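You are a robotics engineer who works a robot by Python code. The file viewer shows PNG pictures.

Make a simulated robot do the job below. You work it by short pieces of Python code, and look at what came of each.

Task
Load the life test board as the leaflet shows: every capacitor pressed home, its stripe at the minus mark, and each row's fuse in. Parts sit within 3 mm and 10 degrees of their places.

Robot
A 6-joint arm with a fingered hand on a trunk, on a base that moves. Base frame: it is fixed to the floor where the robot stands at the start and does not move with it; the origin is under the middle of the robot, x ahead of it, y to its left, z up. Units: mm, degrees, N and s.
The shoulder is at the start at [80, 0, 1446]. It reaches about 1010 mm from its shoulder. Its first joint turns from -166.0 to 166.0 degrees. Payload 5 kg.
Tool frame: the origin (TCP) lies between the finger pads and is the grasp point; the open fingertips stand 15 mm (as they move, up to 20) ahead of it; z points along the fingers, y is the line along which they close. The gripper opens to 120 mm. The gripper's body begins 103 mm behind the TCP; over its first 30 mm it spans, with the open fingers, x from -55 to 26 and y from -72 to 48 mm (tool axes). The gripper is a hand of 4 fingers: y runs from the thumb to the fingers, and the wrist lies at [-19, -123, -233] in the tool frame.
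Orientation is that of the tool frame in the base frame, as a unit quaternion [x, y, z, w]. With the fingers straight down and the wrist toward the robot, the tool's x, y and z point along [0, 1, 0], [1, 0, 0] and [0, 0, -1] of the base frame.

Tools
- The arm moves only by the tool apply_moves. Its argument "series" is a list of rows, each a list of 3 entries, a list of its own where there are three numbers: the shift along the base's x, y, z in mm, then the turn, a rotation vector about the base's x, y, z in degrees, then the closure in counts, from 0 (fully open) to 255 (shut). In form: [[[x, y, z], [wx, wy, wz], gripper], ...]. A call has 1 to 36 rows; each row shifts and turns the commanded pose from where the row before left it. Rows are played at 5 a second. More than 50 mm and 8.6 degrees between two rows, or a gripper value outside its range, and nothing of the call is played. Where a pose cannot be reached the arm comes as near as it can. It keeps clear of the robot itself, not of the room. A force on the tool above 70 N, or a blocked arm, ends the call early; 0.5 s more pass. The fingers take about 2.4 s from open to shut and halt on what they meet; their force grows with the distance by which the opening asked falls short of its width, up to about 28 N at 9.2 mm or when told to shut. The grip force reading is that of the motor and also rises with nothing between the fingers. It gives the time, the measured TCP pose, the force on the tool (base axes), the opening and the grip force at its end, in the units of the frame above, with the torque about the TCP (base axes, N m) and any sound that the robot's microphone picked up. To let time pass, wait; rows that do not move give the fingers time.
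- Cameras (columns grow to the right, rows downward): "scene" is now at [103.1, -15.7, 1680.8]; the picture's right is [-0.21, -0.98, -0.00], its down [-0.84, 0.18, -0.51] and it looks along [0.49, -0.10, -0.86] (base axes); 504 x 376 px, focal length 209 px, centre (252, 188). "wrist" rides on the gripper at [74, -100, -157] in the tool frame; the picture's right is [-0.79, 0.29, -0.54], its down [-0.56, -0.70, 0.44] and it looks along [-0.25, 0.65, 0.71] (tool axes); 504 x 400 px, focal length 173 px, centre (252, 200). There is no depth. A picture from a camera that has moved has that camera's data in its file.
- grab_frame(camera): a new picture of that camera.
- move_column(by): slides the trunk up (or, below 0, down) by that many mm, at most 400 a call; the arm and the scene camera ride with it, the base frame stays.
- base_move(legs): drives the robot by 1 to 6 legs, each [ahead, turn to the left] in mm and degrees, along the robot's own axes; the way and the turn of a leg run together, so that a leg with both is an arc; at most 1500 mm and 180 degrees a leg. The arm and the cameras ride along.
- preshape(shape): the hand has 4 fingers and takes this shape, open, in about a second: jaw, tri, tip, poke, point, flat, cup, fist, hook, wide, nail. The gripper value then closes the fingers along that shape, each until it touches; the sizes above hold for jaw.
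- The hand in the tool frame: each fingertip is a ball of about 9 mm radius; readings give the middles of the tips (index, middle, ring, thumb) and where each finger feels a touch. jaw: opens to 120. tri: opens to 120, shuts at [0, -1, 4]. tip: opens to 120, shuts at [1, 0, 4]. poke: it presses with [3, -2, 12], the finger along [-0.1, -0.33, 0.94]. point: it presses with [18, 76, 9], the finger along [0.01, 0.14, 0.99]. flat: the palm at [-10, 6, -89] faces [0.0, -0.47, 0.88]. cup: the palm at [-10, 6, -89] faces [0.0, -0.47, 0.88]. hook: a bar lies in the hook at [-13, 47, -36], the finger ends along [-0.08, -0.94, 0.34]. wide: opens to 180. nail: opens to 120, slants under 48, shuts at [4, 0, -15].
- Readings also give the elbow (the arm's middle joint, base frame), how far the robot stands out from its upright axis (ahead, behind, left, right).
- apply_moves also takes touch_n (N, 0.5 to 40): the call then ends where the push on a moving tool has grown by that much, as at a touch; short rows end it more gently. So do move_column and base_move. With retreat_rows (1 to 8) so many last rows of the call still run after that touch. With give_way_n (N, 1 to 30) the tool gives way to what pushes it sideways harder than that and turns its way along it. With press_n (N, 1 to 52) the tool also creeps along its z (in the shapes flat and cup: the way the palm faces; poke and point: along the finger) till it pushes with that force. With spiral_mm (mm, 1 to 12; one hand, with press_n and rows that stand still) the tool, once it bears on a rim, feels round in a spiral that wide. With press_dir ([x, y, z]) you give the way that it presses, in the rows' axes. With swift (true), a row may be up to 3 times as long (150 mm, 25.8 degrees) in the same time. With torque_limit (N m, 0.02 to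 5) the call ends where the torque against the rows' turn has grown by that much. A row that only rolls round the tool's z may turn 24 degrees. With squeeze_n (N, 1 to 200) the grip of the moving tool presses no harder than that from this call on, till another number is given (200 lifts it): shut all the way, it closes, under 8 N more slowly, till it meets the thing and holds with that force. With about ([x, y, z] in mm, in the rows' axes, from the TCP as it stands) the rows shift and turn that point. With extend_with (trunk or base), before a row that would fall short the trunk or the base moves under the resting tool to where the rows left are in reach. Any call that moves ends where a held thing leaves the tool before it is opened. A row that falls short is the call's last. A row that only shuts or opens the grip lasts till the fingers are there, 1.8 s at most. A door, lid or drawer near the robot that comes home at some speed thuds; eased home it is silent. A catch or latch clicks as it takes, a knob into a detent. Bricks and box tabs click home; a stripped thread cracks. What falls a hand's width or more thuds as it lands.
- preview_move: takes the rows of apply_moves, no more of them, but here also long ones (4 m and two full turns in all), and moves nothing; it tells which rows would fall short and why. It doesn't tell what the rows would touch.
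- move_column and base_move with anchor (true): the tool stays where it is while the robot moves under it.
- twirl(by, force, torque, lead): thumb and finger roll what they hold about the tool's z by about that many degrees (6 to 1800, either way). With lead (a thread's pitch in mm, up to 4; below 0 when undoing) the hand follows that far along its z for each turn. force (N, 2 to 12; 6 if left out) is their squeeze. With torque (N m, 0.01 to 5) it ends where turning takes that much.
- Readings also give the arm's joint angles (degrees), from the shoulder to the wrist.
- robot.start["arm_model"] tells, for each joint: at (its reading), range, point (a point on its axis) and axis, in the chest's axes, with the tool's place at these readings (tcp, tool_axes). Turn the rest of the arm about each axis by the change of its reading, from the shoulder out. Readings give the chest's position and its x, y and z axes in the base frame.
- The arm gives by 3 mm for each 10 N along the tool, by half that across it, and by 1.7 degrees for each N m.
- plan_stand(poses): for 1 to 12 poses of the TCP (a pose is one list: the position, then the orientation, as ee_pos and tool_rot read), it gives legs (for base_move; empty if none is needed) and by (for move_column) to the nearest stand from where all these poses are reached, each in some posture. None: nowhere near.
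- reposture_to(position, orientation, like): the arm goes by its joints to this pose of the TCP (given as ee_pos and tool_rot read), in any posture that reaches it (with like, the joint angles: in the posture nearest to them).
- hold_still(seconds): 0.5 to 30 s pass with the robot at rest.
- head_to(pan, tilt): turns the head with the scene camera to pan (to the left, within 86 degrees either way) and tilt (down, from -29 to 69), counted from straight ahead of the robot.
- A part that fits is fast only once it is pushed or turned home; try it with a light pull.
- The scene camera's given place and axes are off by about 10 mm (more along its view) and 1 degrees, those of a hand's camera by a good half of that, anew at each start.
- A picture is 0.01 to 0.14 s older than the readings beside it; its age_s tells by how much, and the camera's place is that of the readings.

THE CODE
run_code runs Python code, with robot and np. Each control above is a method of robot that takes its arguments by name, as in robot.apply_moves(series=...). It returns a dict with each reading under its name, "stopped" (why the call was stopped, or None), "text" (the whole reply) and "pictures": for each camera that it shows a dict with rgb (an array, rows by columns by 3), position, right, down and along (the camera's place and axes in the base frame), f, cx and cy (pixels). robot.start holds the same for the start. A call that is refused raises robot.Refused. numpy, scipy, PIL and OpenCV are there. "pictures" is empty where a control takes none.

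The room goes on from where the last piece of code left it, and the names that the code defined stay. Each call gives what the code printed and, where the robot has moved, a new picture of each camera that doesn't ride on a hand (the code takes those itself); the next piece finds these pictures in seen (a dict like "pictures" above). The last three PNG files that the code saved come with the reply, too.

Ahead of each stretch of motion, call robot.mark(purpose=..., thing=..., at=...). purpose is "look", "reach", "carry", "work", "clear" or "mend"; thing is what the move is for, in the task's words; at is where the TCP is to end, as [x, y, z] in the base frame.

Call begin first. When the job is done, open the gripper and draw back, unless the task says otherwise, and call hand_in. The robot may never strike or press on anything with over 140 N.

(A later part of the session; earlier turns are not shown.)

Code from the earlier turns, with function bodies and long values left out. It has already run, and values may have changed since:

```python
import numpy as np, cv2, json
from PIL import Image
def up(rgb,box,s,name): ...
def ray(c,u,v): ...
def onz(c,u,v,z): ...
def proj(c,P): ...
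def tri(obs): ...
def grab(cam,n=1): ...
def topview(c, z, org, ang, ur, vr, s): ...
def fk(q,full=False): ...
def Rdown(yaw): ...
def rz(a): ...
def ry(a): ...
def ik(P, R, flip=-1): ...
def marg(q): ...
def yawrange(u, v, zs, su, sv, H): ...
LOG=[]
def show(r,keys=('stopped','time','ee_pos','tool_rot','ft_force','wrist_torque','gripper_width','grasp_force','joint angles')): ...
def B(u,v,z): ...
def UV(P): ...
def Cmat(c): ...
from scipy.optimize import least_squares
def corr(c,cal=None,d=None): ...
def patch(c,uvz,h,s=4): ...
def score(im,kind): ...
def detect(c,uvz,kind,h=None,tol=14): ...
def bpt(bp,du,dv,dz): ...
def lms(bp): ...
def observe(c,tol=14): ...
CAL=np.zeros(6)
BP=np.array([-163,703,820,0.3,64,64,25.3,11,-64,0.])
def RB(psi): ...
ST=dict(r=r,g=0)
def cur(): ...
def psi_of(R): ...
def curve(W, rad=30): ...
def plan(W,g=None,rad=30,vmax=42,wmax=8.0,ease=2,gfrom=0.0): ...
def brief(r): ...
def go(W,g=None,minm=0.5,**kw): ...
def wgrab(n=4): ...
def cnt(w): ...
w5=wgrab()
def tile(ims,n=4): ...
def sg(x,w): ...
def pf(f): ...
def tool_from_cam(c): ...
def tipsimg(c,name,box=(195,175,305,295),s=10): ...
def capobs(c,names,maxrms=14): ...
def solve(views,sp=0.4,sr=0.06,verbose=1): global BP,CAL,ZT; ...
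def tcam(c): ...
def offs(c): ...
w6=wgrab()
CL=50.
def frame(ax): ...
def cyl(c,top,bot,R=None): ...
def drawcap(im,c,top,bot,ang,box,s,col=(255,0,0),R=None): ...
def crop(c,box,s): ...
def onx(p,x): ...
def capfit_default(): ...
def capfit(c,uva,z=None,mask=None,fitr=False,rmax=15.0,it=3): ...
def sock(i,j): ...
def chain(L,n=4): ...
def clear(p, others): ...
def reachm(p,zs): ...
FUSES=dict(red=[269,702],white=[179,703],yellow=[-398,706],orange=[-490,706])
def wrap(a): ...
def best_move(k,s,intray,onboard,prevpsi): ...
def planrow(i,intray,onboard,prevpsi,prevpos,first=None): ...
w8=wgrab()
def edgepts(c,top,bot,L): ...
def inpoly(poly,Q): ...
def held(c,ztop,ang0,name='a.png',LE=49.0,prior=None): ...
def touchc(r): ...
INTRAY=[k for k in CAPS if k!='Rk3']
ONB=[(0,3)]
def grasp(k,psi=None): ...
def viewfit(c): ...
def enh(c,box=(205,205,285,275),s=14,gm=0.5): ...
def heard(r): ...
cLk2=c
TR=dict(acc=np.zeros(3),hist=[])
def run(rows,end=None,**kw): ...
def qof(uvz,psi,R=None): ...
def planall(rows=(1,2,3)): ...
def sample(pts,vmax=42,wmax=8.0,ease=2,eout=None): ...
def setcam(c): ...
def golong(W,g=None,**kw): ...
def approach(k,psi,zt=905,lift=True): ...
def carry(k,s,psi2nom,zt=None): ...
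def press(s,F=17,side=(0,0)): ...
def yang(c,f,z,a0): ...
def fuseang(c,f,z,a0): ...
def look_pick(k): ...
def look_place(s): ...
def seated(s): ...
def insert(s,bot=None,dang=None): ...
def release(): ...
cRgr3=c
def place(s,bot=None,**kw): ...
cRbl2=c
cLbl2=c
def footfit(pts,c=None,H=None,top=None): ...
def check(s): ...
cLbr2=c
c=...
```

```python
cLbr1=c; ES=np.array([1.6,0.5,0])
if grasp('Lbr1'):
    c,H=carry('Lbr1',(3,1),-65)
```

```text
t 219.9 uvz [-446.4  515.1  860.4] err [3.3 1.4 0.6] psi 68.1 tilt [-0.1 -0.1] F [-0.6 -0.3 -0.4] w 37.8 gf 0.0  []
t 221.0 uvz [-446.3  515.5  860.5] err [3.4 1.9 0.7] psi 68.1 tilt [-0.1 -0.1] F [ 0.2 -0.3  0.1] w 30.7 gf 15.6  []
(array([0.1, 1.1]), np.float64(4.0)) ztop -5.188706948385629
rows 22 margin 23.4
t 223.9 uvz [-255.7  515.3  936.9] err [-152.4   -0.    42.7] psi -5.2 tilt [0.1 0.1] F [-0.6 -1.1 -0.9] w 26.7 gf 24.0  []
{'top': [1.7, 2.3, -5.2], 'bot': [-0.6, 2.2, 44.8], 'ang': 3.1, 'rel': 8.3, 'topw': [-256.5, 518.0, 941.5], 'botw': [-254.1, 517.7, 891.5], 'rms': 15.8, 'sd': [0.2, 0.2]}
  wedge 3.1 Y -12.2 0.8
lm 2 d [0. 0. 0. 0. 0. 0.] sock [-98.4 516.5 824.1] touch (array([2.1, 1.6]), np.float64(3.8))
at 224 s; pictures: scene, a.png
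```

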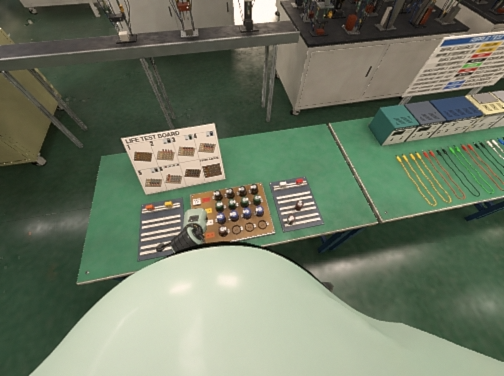

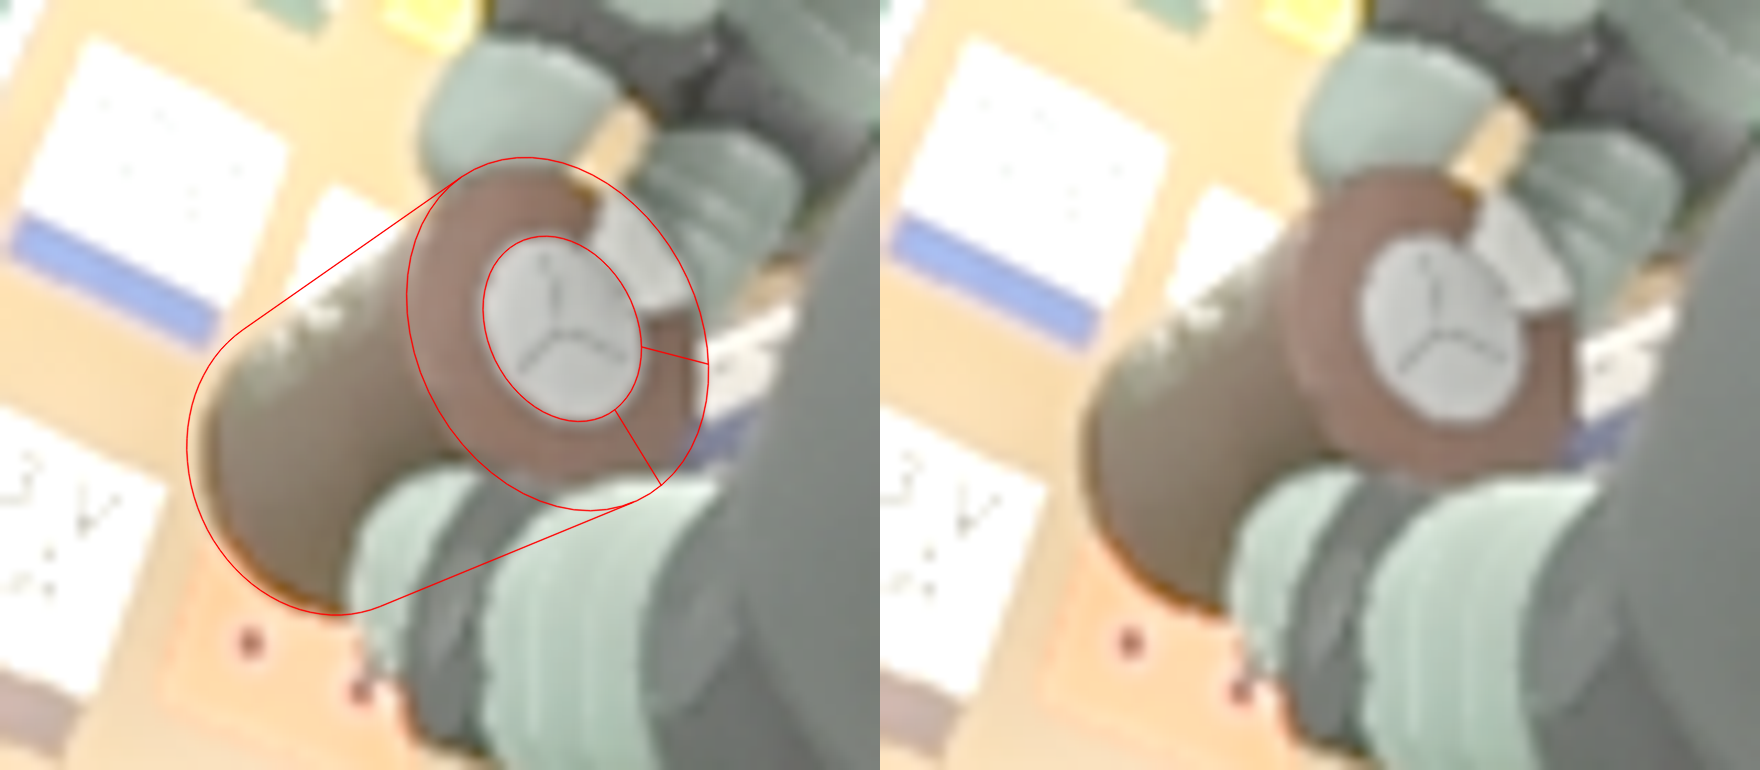

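```python
print(ST['r']['text'])
for l in LOG[-40:]:
    if l['joint angles'][1]<2: print(UV(l['ee_pos']).round(),l['joint angles'])
```

```text
time: 223.9
ee_pos: [569.1, 83.9, 936.9]
tool_rot: [0.835, 0.551, 0.0, 0.001]
ft_force: [-0.9, 0.9, -0.9]
wrist_torque: [0.02, 0.0, 0.0]
gripper_width: 26.7
grasp_force: 24.0
shape: tri
fingertips: [[11.7, 22.5, 3.0], [-11.7, 20.4, 3.7], [-32.9, -5.1, -77.8], [-0.4, -23.4, 2.9]]
touch: [[8.9, 17.5, 3.8], [-7.6, 15.9, 3.7], -, [1.4, -15.7, 3.8]]
joint angles: [-27.3, -16.5, 0.0, 117.5, -20.4, -69.7, 34.5]
elbow: [114.0, 57.6, 1146.6]
out of reach, approached as far as the arm can: row 12 (row 12: the arm would meet the robot's body; short by 8.0 mm and 3.0 degrees)
joints allow a turn about the tool's z of: [70.0, 0.0]
trunk travel left (down, up): [-825.0, 15.0]
robot x, y, heading: [112.3, 92.2, -17.6]
stands out: [506.0, 296.0, 338.0, 338.0]
chest position: [112.8, 95.3, 1545.6]
chest axes: [[0.9524, -0.3048, -0.0002], [0.3048, 0.9524, -0.0001], [0.0002, 0.0, 1.0]]
head pan, tilt: [-11.9, 59.6]
[-36. 577. 889.] [-4.0, -0.9, 0.0, 94.9, -36.6, -88.3, 80.9]
[-36. 579. 876.] [-4.1, 0.6, 0.0, 90.8, -36.9, -88.3, 85.2]
[-37. 577. 869.] [-4.2, 0.7, 0.0, 89.6, -37.0, -87.4, 85.9]
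[-37. 578. 869.] [-4.2, 0.6, 0.0, 89.9, -36.9, -87.5, 85.9]
[ 26. 574. 891.] [13.6, -7.7, 0.0, 102.1, -21.7, -63.7, 37.2]
[ 25. 574. 876.] [13.8, -7.5, 0.0, 99.5, -21.5, -61.3, 38.0]
[ 25. 574. 867.] [13.8, -7.4, 0.0, 97.6, -21.9, -59.6, 38.7]
[ 24. 574. 864.] [13.7, -7.4, 0.0, 97.6, -22.0, -59.7, 38.9]
[-99. 577. 892.] [-8.6, -7.8, 0.0, 102.2, -31.3, -74.0, 59.7]
[-97. 577. 875.] [-8.4, -7.6, 0.0, 99.2, -31.8, -71.8, 61.5]
[-96. 577. 869.] [-8.1, -7.7, 0.0, 98.3, -31.8, -70.8, 61.8]
[-96. 577. 869.] [-8.3, -7.7, 0.0, 98.3, -32.0, -70.9, 62.0]
[-158.  516.  892.] [14.3, -10.3, 0.0, 104.8, 33.4, -79.2, -67.1]
[-160.  516.  875.] [14.1, -10.5, 0.0, 101.8, 34.2, -76.0, -68.4]
[-160.  517.  867.] [14.1, -10.3, 0.0, 100.4, 34.5, -75.0, -69.3]
[-163.  517.  867.] [14.1, -10.3, 0.0, 100.2, 34.5, -74.8, -69.3]
[-444.  513.  885.] [-30.5, 0.4, 0.0, 92.5, 24.2, -64.1, -42.4]
[-446.  515.  860.] [-30.9, 1.1, 0.0, 87.5, 25.0, -60.0, -44.1]
[-446.  516.  860.] [-30.9, 1.1, 0.0, 87.5, 25.0, -60.0, -44.1]
[-256.  515.  937.] [-27.3, -16.5, 0.0, 117.5, -20.4, -69.7, 34.5]
at 224 s; pictures: none, as the robot has not moved
```

```python
TR['acc']=np.array(ST['r']['ee_pos'])-B(1.5,0.5,0); ST['cmd']=None; setcam_e=TR['e']=np.array([1.5,0.5,0])
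ST['cmd']=(TR['acc']+B(*ES),cur()[1])
q=sock(3,1); psi2=-64.8; zb=ST['ztop']+CL; T=np.array([q[0],q[1],BP[2]+23+zb])-UV(RB(psi2)@np.array([0.5,2,0])); zt=936
W=[[-205,560,zt,-30],[-140,555,zt,-58],[T[0],T[1],zt,psi2],[*T,psi2]]
rows,end,S,m=plan(W,rad=18,wmax=8.4)
for s in S: print(s.round(),qof(s[:3],s[3]).round()[[0,1,3]])
print(robot.preview_move(series=rows)['text'])
```

```text
[-250.  520.  937.   -8.] [-27. -16. 117.]
[-239.  530.  937.  -13.] [-26. -14. 116.]
[-223.  544.  936.  -21.] [-25. -12. 114.]
[-206.  556.  936.  -29.] [-23. -10. 112.]
[-187.  559.  936.  -38.] [-22.  -9. 111.]
[-169.  557.  936.  -46.] [-21.  -8. 110.]
[-149.  555.  936.  -54.] [-19.  -7. 109.]
[-122.  537.  936.  -61.] [-17.  -9. 111.]
[-102.  517.  930.  -64.] [-15. -11. 112.]
[-100.  515.  909.  -65.] [-15. -12. 109.]
[-100.  515.  897.  -65.] [-15. -12. 107.]
[-100.  515.  892.  -65.] [-15. -12. 106.]
every row is in reach
fingertips at the last pose, as now bent (base frame): [[535.0, -84.0, 888.0], [512.0, -86.0, 888.0], [488.0, -63.0, 970.0], [518.0, -41.0, 889.0]]
at 224 s; pictures: scene
```

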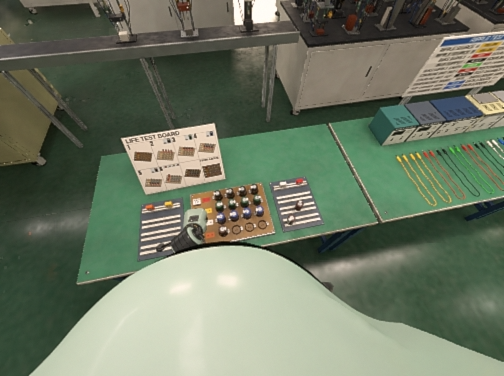

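```python
def golong(W,g=None,**kw):
    rows,end,S,m=plan(W,g,**kw); print('rows',len(rows),'margin',round(m,1),'min q2',round(min(qof(s[:3],s[3])[1] for s in S),1)); assert m>0.5 and len(rows)<=36
    t=robot.preview_move(series=rows)['text']; assert t.startswith('every row is in reach'),t
    r=run(rows,end); assert not r['stopped'] and 'out of reach' not in r['text'],r['text']; return r
robot.mark(purpose='carry',thing='brown capacitor',at=B(T[0],T[1],BP[2]+zb).round().tolist())
r=golong(W,rad=18,wmax=8.4); c,H=look_place((3,1))
```

```text
rows 12 margin 22.5 min q2 -15.8
t 226.7 uvz [-100.8  513.8  892.5] err [ 0.8 -0.9  0.6] psi -64.7 tilt [0.2 0.1] F [ 0.2  0.5 -0.8] w 26.7 gf 23.9  []
{'top': [1.0, 2.4, -5.2], 'bot': [-0.1, 2.0, 44.8], 'ang': 1.6, 'rel': 66.4, 'topw': [-99.6, 515.5, 896.7], 'botw': [-99.4, 514.4, 846.7], 'rms': 18.9, 'sd': [0.2, 0.3]}
  wedge 1.6 Y -0.2 20.4
lm 7 d [-1.07  0.3  -0.22  0.04  0.08  0.02] sock [-98.4 516.5 824.1] touch (array([2.4, 0.8]), np.float64(3.9))
at 227 s; pictures: scene, a.png
```

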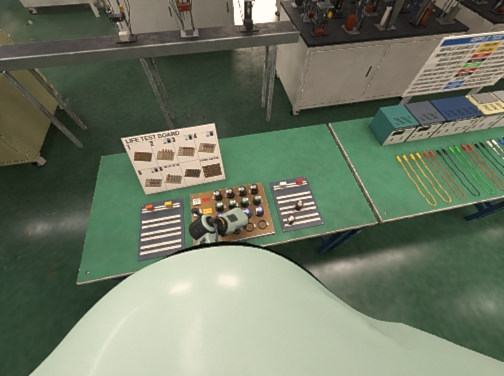

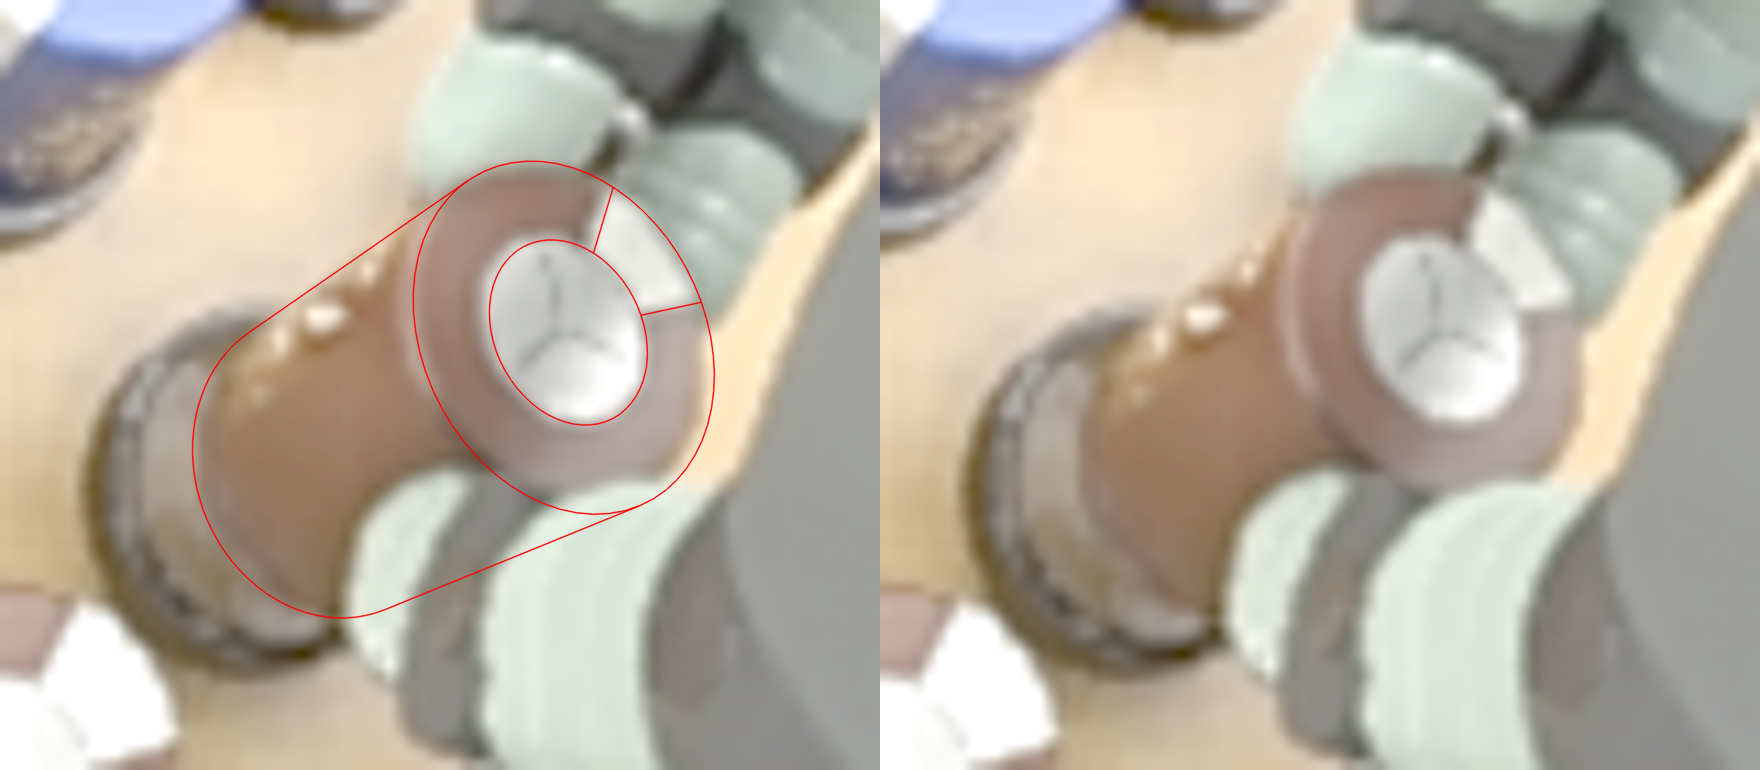

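```python
ES=np.array([1.3,0.0,0]); ST['H']['top'][:2]=[1.7,2.2]
if place((3,1),bot=[0.3,1.7]):
    release(); c,f=approach('Rbr2',-46)
```

```text
shift [  1.2   1.3 -22.6] turn -1.4
t 228.2 uvz [-98.8 516.4 875.6] err [ 1.6  0.4 -0.2] psi -65.9 tilt [0.2 0.1] F [-0.6 -0.2  0.7] w 26.1 gf 23.7  []
foot above board 5.7
t 230.3 uvz [-98.3 515.5 868.7] err [2.  0.3 0. ] psi -66.4 tilt [0.4 0.2] F [-0.4 -1.6  4. ] w 26.4 gf 23.4 stopped in row 8: the force on the tool changed by as much a ['heard: snap']
foot above board -1.2 ['heard: snap']
  wedge -0.4 Y -0.2 19.4
seated error [0.7 0.3 0.4] rms 13.2
t 232.4 uvz [-98.4 515.6 868.8] err [2.  0.4 0.1] psi -66.4 tilt [0.3 0.1] F [ 0.4 -0.3  0.4] w 38.1 gf 0.0  []
rows 13 margin 25.4 min q2 -12.0
t 235.4 uvz [222.9 565.8 884. ] err [ 1.6 -1.  -2. ] psi -46.1 tilt [-0.1 -0.5] F [ 0.4 -0.1 -0.3] w 38.3 gf 0.0  []
  wedge 63.2 Y 64.7 21.6
Rbr2 [222.9 567.8  64.2] {'u': 223.5, 'v': 567.0, 'a': 64.0, 'r': 9.2, 'ha': 26.5, 'rms': 13.6, 'n': 353, 'px': [245.0, 241.1]}
cam tool [222.9 564.5 882.9] -46.2
at 235 s; pictures: scene, p.png
```

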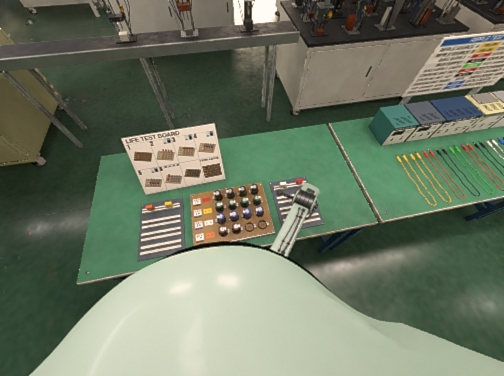

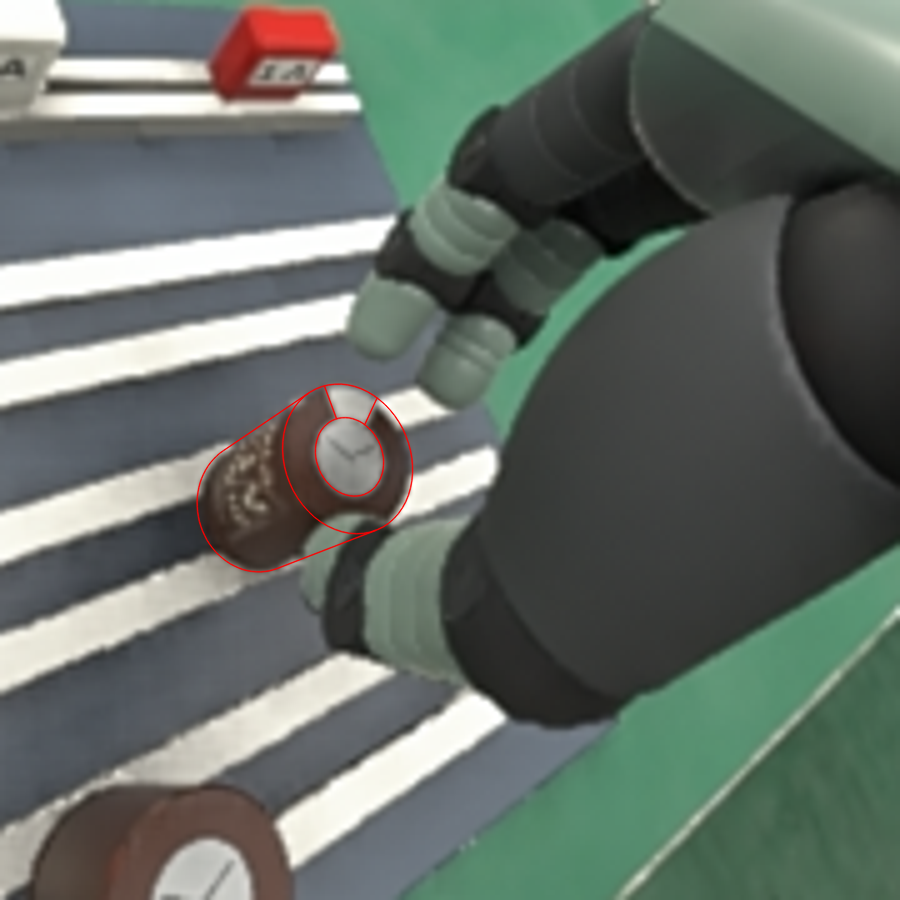

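```python
def carry(k,s,psi2nom,via=None):
    q=sock(*s); p=UV(ST['cmd'][0]); psi1=psi_of(ST['cmd'][1]); tgt=(0 if s[0]%2 else 180)+BP[3]
    psi2=psi2nom+wrap(psi1+tgt-ST['ang']-psi2nom); zb=ST['ztop']+CL
    T=np.array([q[0],q[1],BP[2]+23+zb])-UV(RB(psi2)@np.array([1,1,0])); zt=BP[2]+50+17+zb
    robot.mark(purpose='carry',thing=ST['thing'],at=B(T[0],T[1],BP[2]+zb).round().tolist())
    r=golong([[p[0],p[1],zt,psi1]]+[[v[0],v[1],zt,v[2]] for v in (via or [])]+[[T[0],T[1],zt,psi2],[*T,psi2]],rad=18,wmax=8.4); INTRAY.remove(k)
    return look_place(s)
cRbr2=c; ES=np.array([1.6,0.1,0])
if grasp('Rbr2'):
    c,H=carry('Rbr2',(3,3),-111)
```

```text
t 237.0 uvz [222.2 567.4 859.2] err [ 0.7  0.1 -1.4] psi -46.1 tilt [0.  0.2] F [-0.4 -0.   0. ] w 38.3 gf 0.1  []
t 238.1 uvz [222.1 567.3 859.3] err [ 0.5 -0.1 -1.3] psi -46.1 tilt [0.  0.2] F [-0.1  0.1  0.4] w 29.4 gf 17.0  []
(array([0.2, 0.6]), np.float64(3.8)) ztop -5.912028719079785
rows 14 margin 7.6 min q2 -2.1
t 241.3 uvz [ 21.9 518.3 892.4] err [-1.   2.4 -1.9] psi -110.4 tilt [0.5 0.1] F [-0.5 -0.1 -0.3] w 25.5 gf 23.8  []
{'top': [1.4, -0.1, -5.9], 'bot': [0.6, -0.1, 44.1], 'ang': -3.5, 'rel': 107.0, 'topw': [22.0, 520.3, 898.9], 'botw': [22.0, 519.7, 848.9], 'rms': 8.3, 'sd': [0.3, 0.4]}
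  wedge -3.5 Y -2.7 20.0
lm 1 d [0. 0. 0. 0. 0. 0.] sock [ 25.8 515.  824.1] touch (array([ 1.2, -1. ]), np.float64(3.8))
at 241 s; pictures: scene, a.png
```

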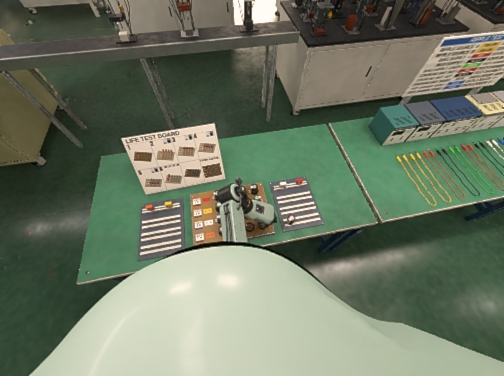

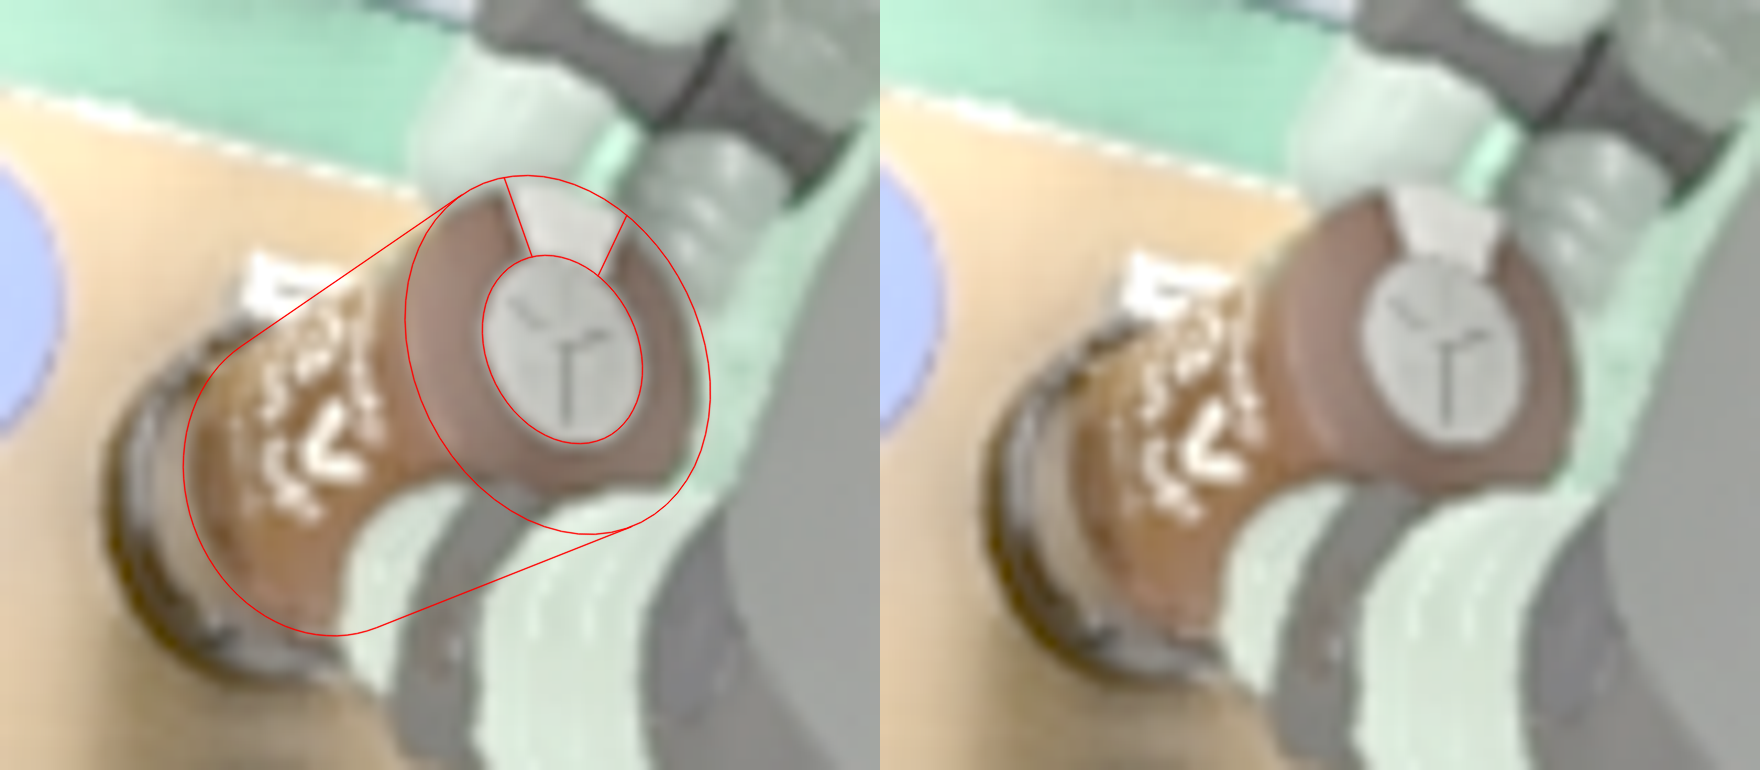

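```python
def viewfit(c):
    L=lms(BP); ks=list(c['obs']); X=[B(*L[k][0]) for k in ks]; Y=[c['obs'][k] for k in ks]; Wt=[4.]*len(ks); cc=corr(c)
    if len(ks)<8:
        for s in ONB:
            q=sock(*s); px=proj(cc,B(q[0],q[1],BP[2]+50))
            if not(15<px[0]<300 and 15<px[1]<385) or (px[0]>215 and 140<px[1]<300): continue
            f=capfit(cc,[q[0],q[1],0 if s[0]%2 else 180],z=BP[2]+50,it=2)
            if f and f['rms']<13 and np.hypot(f['u']-q[0],f['v']-q[1])<3.5: X.append(B(q[0],q[1],BP[2]+50)); Y.append(f['px']); Wt.append(1.7)
    if len(X)<2: return
    X=np.array(X);Y=np.array(Y);Wt=np.array(Wt)[:,None]
    s=least_squares(lambda d: np.concatenate([((proj(corr(c,CAL,d),X)-Y)*Wt).ravel(),d/np.array([.6]*3+[.07]*3)]),np.zeros(6),loss='soft_l1',f_scale=2); c['d']=s.x; c['nfit']=len(X)
def look_place(s):
    c=wgrab(8); n=observe(c,4); tgt=(0 if s[0]%2 else 180)+BP[3]; viewfit(c)
    H=held(c,ST['ztop'],tgt); H['ang']=fuseang(c,dict(u=H['topw'][0],v=H['topw'][1],a=H['ang']),H['topw'][2],tgt)
    print('lm',n,c.get('nfit'),'d',c['d'].round(2),'sock',sock(*s).round(1),'touch',touchc(ST['r'])); ST['c']=c; ST['H']=H
    P,R=tcam(c); box=(205,205,285,275); im=enh(c,box,11); top=P+R@H['top']; im2=im.copy(); drawcap(im,corr(c),top,top+R@[0,0,49],H['ang'],box,11)
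    Image.fromarray(np.hstack([im,im2])).save('a.png')
    return c,H
c,H=look_place((3,3)); ES=np.array([1.2,0.6,0]); setcam(c); p=UV(ST['cmd'][0]); psi2=psi_of(ST['cmd'][1])+2.4; q=sock(3,3)
T=np.array([q[0],q[1],BP[2]+ST['ztop']+CL+15])-UV(RB(psi2)@[1.0,-0.2,0])
r=go([[*T,psi2]],vmax=4,ease=1); c,H=look_place((3,3))
```

```text
{'top': [1.4, -0.1, -5.9], 'bot': [0.6, -0.1, 44.1], 'ang': -3.6, 'rel': 106.9, 'topw': [23.0, 518.8, 898.6], 'botw': [23.1, 518.2, 848.6], 'rms': 8.2, 'sd': [0.3, 0.4]}
  wedge -3.6 Y -2.7 19.8
lm 0 3 d [-1.62 -0.59 -0.35 -0.02  0.04 -0.04] sock [ 25.8 515.  824.1] touch (array([ 1.2, -1. ]), np.float64(3.8))
t 242.6 uvz [ 27.1 513.5 883.7] err [ 2.6  0.  -1. ] psi -108.3 tilt [-0.1  0.2] F [-0.3  0.3 -1.4] w 25.5 gf 24.0  []
{'top': [1.3, -0.0, -5.9], 'bot': [3.6, -1.3, 44.1], 'ang': -0.8, 'rel': 107.4, 'topw': [27.6, 516.3, 888.8], 'botw': [26.9, 519.0, 838.8], 'rms': 7.2, 'sd': [0.3, 0.5]}
  wedge -0.8 Y 0.8 19.0
lm 0 None d [0. 0. 0. 0. 0. 0.] sock [ 25.8 515.  824.1] touch (array([ 0.3, -0.7]), np.float64(3.7))
at 243 s; pictures: scene, a.png
```

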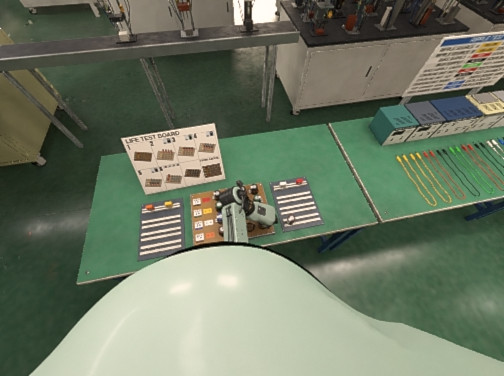

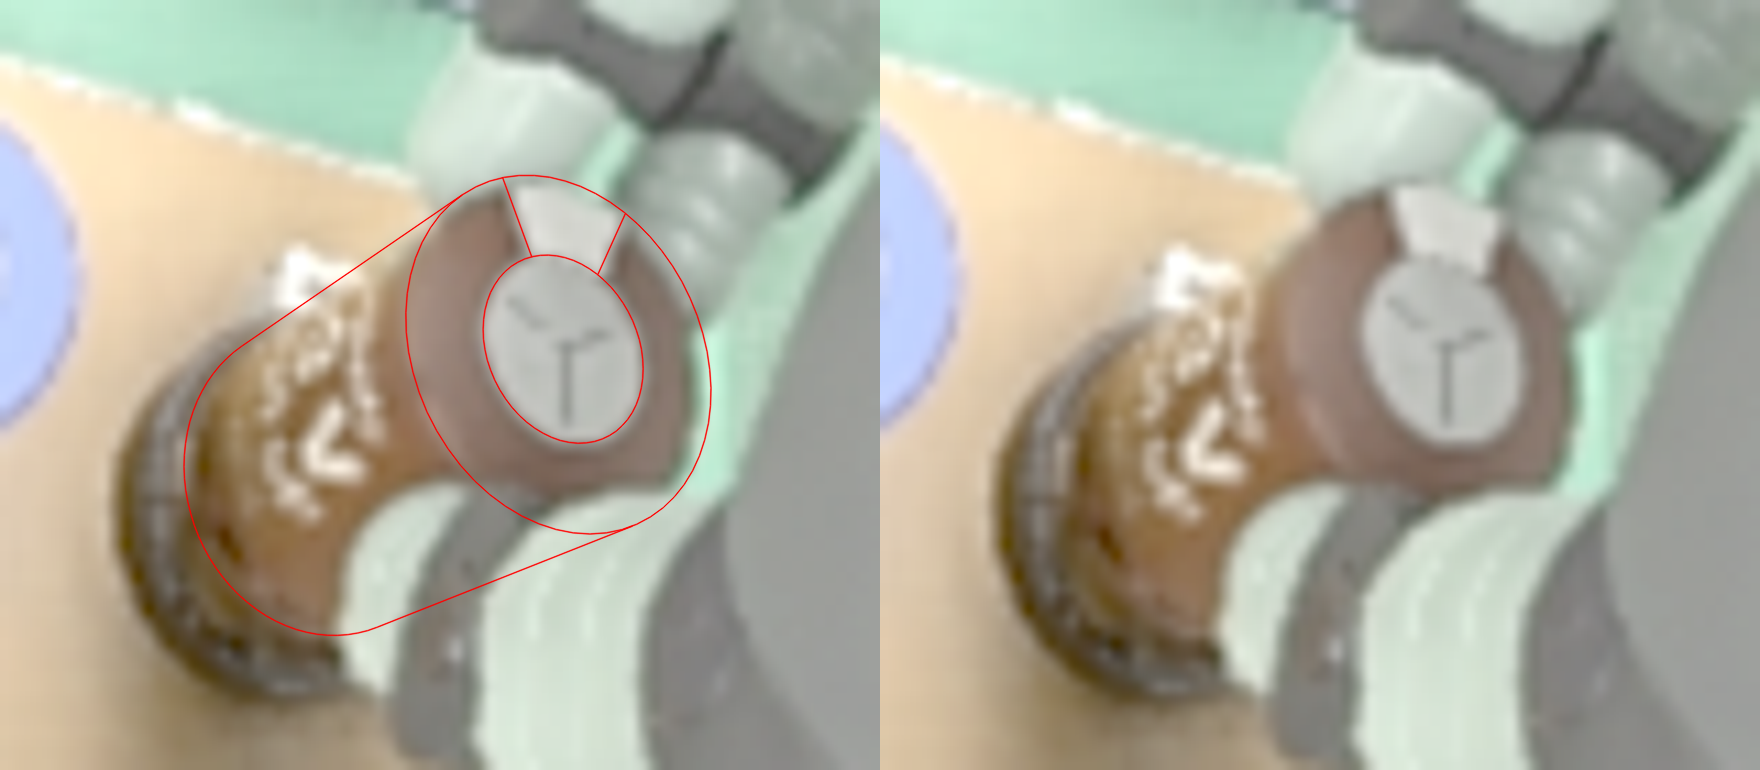

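```python
def overlay(c,box,s,name):
    cc=corr(c); im=enh(c,box,s,0.8)
    def pl(P,col=(255,0,0)): cv2.polylines(im,[np.round((proj(cc,P)-box[:2])*s*8).astype(np.int32)],False,col,1,cv2.LINE_AA,3)
    a=np.linspace(0,2*np.pi,60)
    for i in range(4):
        for j in range(4):
            q=sock(i,j); cir=lambda r,z: np.array([B(q[0]+r*np.cos(t),q[1]+r*np.sin(t),q[2]+z) for t in a])
            if (B(*q)-cc['position'])@cc['along']<90: continue
            if (i,j) in ONB: pl(cir(9.2,50))
            else:
                pl(cir(21.3,10)); pl(cir(21.3,0),(0,0,255)); m=lms(BP)[('m',i,j)][0]
                pl(np.array([B(m[0]+x*4,m[1]+y*8,m[2]) for x,y in((-1,-1),(1,-1),(1,1),(-1,1),(-1,-1))]))
    Image.fromarray(im).save(name)
overlay(c,(100,150,300,380),6,'b.png')
for s in ONB:
    q=sock(*s); px=proj(corr(c),B(q[0],q[1],BP[2]+50))
    if 15<px[0]<400 and 15<px[1]<390: print(s,px.round(),q.round(1),pf(capfit(corr(c),[q[0],q[1],0 if s[0]%2 else 180],z=BP[2]+50)))
```

```text
(1, 2) [ 72. 301.] [-34.8 639.7 824.1] {'u': -34.2, 'v': 639.4, 'a': -1.1, 'r': 9.2, 'ha': 26.5, 'rms': 14.4, 'n': 2974, 'px': [73.3, 299.4]}
(1, 3) [118. 211.] [ 27.2 639.  824.1] {'u': 27.9, 'v': 638.7, 'a': -0.1, 'r': 9.2, 'ha': 26.5, 'rms': 13.8, 'n': 1284, 'px': [118.7, 210.1]}
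(2, 2) [178. 305.] [-35.6 577.7 824.1] {'u': -34.6, 'v': 578.5, 'a': -179.9, 'r': 9.2, 'ha': 26.5, 'rms': 13.6, 'n': 1496, 'px': [177.3, 303.6]}
(2, 3) [195. 229.] [ 26.5 577.  824.1] {'u': 27.0, 'v': 576.7, 'a': -180.0, 'r': 9.2, 'ha': 26.5, 'rms': 11.5, 'n': 750, 'px': [195.2, 228.7]}
at 243 s; pictures: b.png
```

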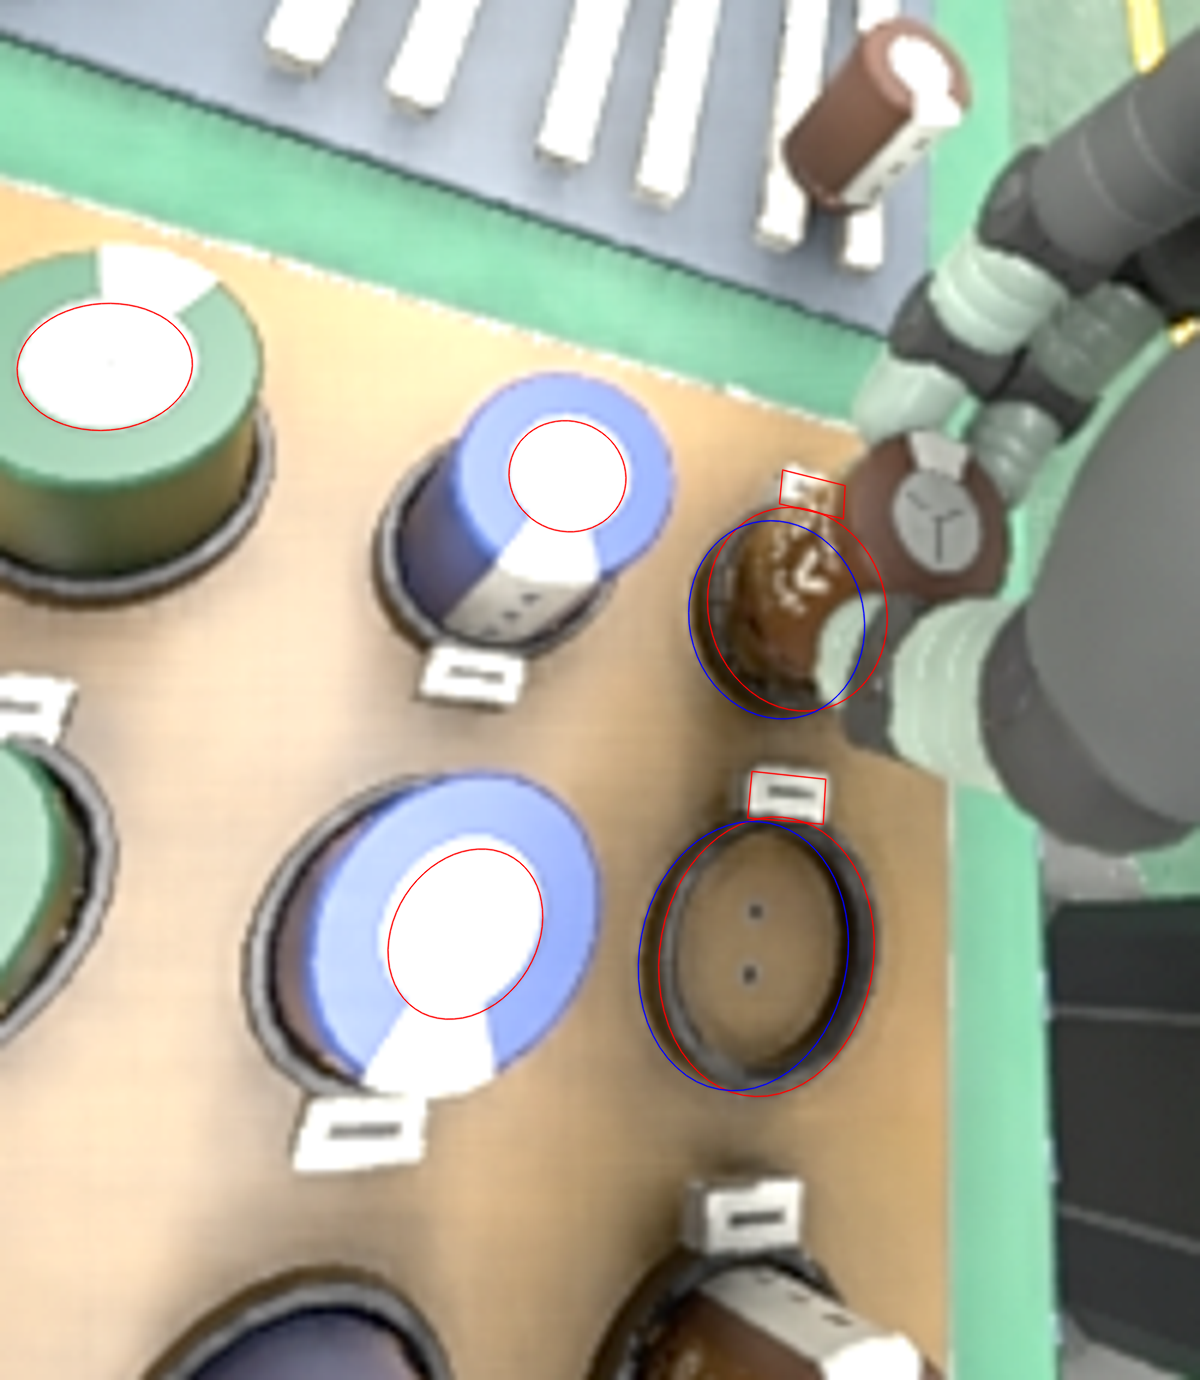

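```python
c['d']=np.array([*B(-0.6,0.2,0),0,0,0]); ES=np.array([2.0,0.2,0])
if place((3,3),bot=[0.9,-0.2],dang=-0.5):
    release(); c,f=approach('Rbr1',-111)
```

```text
shift [ -0.5  -1.3 -14.7] turn -0.5
t 243.6 uvz [ 26.1 513.  876.6] err [2.  0.8 0.1] psi -108.8 tilt [-0.2 -0.2] F [0.9 1.2 0.9] w 25.5 gf 23.8  []
foot above board 7.6
t 245.5 uvz [ 24.8 514.2 869.1] err [0.9 2.2 0. ] psi -109.0 tilt [0.  0.1] F [-0.7  0.9  3.1] w 25.1 gf 23.9 stopped in row 7: the force on the tool changed by as much a ['heard: snap']
foot above board 0.1 ['heard: snap']
  wedge -1.6 Y -0.7 18.2
seated error [ 1.   1.6 -0.5] rms 7.1
t 247.0 uvz [ 25.  512.5 868.5] err [ 1.1  0.5 -0.6] psi -108.6 tilt [-0.  -0.3] F [-0.5  0.6  0.2] w 36.7 gf 0.1  []
rows 8 margin 11.2 min q2 -0.6
t 249.0 uvz [160.1 506.9 882.7] err [ 0.6  0.4 -3.3] psi -111.0 tilt [-0.1 -0.1] F [ 0.8 -0.5 -0.4] w 36.5 gf 0.0  []
  wedge -160.9 Y -157.4 19.9
Rbr1 [ 162.7  506.9 -158.4] {'u': 163.3, 'v': 506.0, 'a': -159.2, 'r': 9.2, 'ha': 26.5, 'rms': 9.2, 'n': 329, 'px': [245.3, 242.2]}
cam tool [161.5 506.6 883.9] -111.0
at 249 s; pictures: scene, p.png
```

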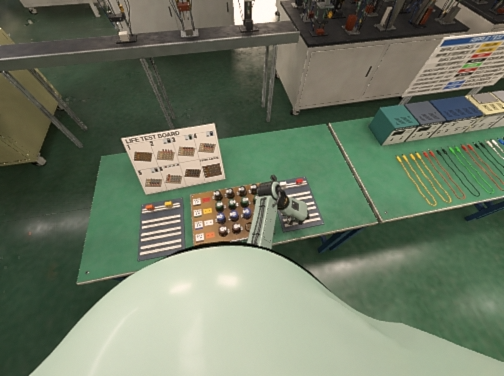

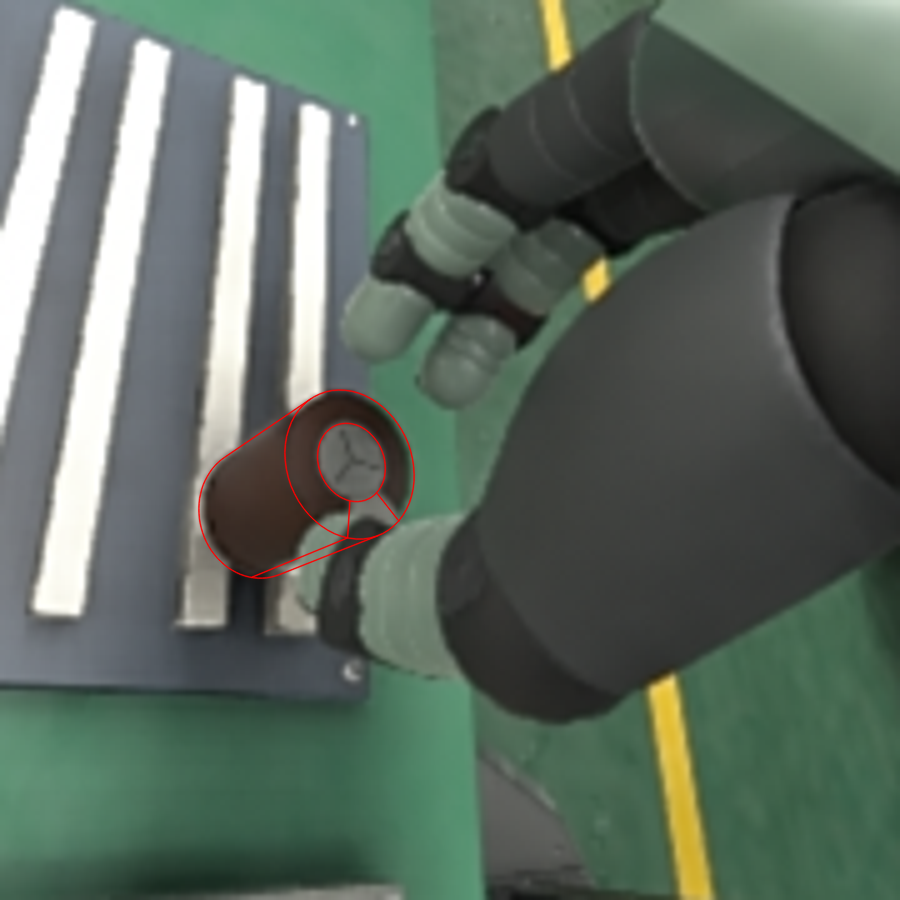

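```python
ST['f']['a']=-157.5; ES=np.array([1.3,0.6,0])
if grasp('Rbr1'):
    c,H=carry('Rbr1',(3,2),46,via=[(110,545,-50),(40,545,0)])
```

```text
t 250.7 uvz [163.  506.1 859. ] err [ 3.3  0.6 -0.7] psi -111.0 tilt [-0.1  0. ] F [ 0.2 -0.5 -1.5] w 36.5 gf 0.1  []
t 251.6 uvz [162.8 506.2 859. ] err [ 3.2  0.7 -0.7] psi -111.0 tilt [-0.1  0. ] F [-0.6 -0.4 -0.4] w 27.2 gf 16.2  []
(array([-0.7,  1.4]), np.float64(4.4)) ztop -3.8436303717231795
rows 25 margin 20.2 min q2 -9.1
t 257.0 uvz [-36.8 515.4 893. ] err [ 0.6 -0.1 -2.4] psi 45.5 tilt [-0.4 -0.1] F [0.7 0.2 0.4] w 25.0 gf 24.0  []
{'top': [-1.3, 3.3, -3.9], 'bot': [-2.2, 2.1, 46.1], 'ang': 2.1, 'rel': -43.4, 'topw': [-36.4, 518.2, 897.3], 'botw': [-35.2, 517.8, 847.3], 'rms': 8.1, 'sd': [0.2, 0.3]}
  wedge 2.1 Y 0.3 20.4
lm 3 4 d [ 0.31 -0.48 -0.39 -0.05  0.01 -0.04] sock [-36.3 515.7 824.1] touch (array([-1.5,  1.1]), np.float64(3.7))
at 257 s; pictures: scene, a.png
```

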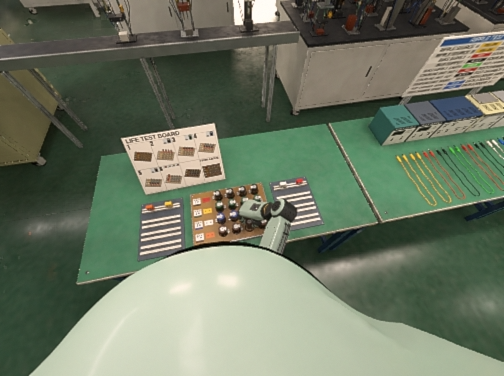

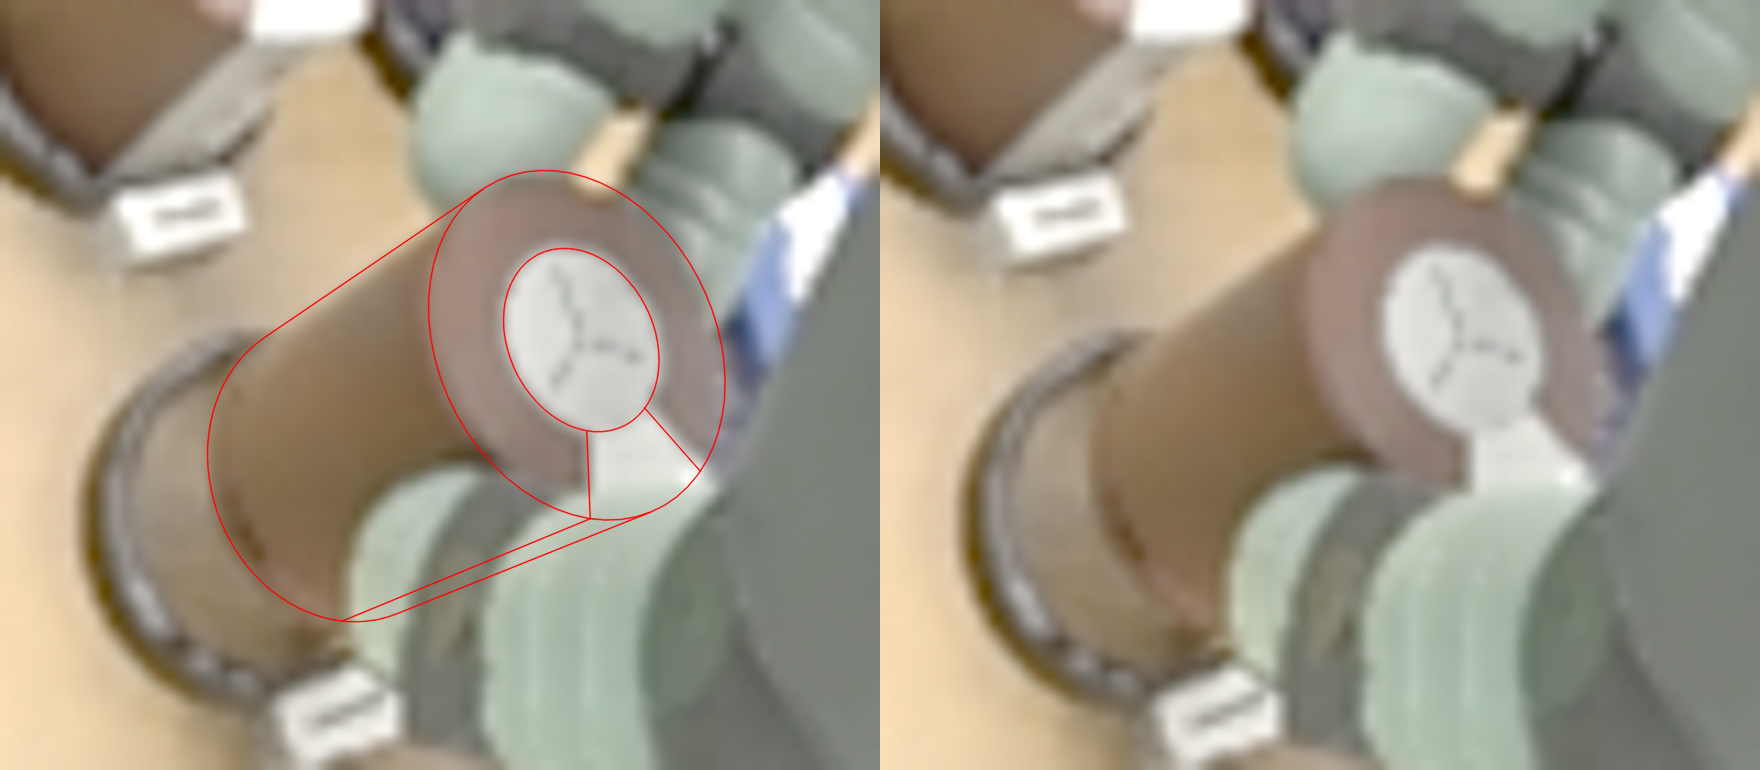

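```python
ES=np.array([1.6,0.3,0]); ST['H']['top'][:2]=[-1.0,2.4]
ok=place((3,2),bot=[-1.5,1.6],dang=-1.5); print(ok,len(ONB))
def fusecrops(L,name):
    ims=[]
    for cc_,k in L:
        q=proj(corr(cc_),B(*FUSES[k],840)); x0,y0=int(q[0])-30,int(q[1])-30; print(k,(x0,y0))
        ims.append(crop(cc_,(x0,y0,x0+60,y0+60),8))
    Image.fromarray(tile(ims,3)).save(name)
fusecrops([(w6,'white'),(w5,'white'),(w8,'white'),(cRgr3,'red'),(cRbl2,'red'),(cRbr2,'red')],'a.png')
fusecrops([(cLbl2,'yellow'),(cLbr2,'yellow'),(cLbr1,'yellow'),(cLbl2,'orange'),(cLbr2,'orange'),(cLk2,'orange')],'b.png')
```

```text
shift [ -1.9  -1.7 -23.3] turn -1.5
t 258.7 uvz [-37.6 514.9 876.8] err [ 1.6  1.1 -1.8] psi 44.2 tilt [0.2 0.2] F [ 0.3 -0.2 -0.7] w 25.0 gf 24.0  []
foot above board 7.1
t 260.9 uvz [-37.3 514.7 868. ] err [1.5 1.  0. ] psi 44.3 tilt [0.2 0.2] F [ 0.4 -0.5  2.6] w 25.0 gf 23.5 stopped in row 9: the force on the tool changed by as much a ['heard: snap']
foot above board -1.7 ['heard: snap']
  wedge 1.6 Y -1.2 18.0
seated error [-0.4  0.   0.9] rms 7.6
True 16
white (213, 158)
white (196, 177)
white (285, 272)
red (202, 161)
red (295, 271)
red (199, 128)
yellow (224, 145)
yellow (225, 131)
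yellow (308, 258)
orange (173, 129)
orange (181, 132)
orange (216, 127)
at 261 s; pictures: scene, a.png, b.png
```

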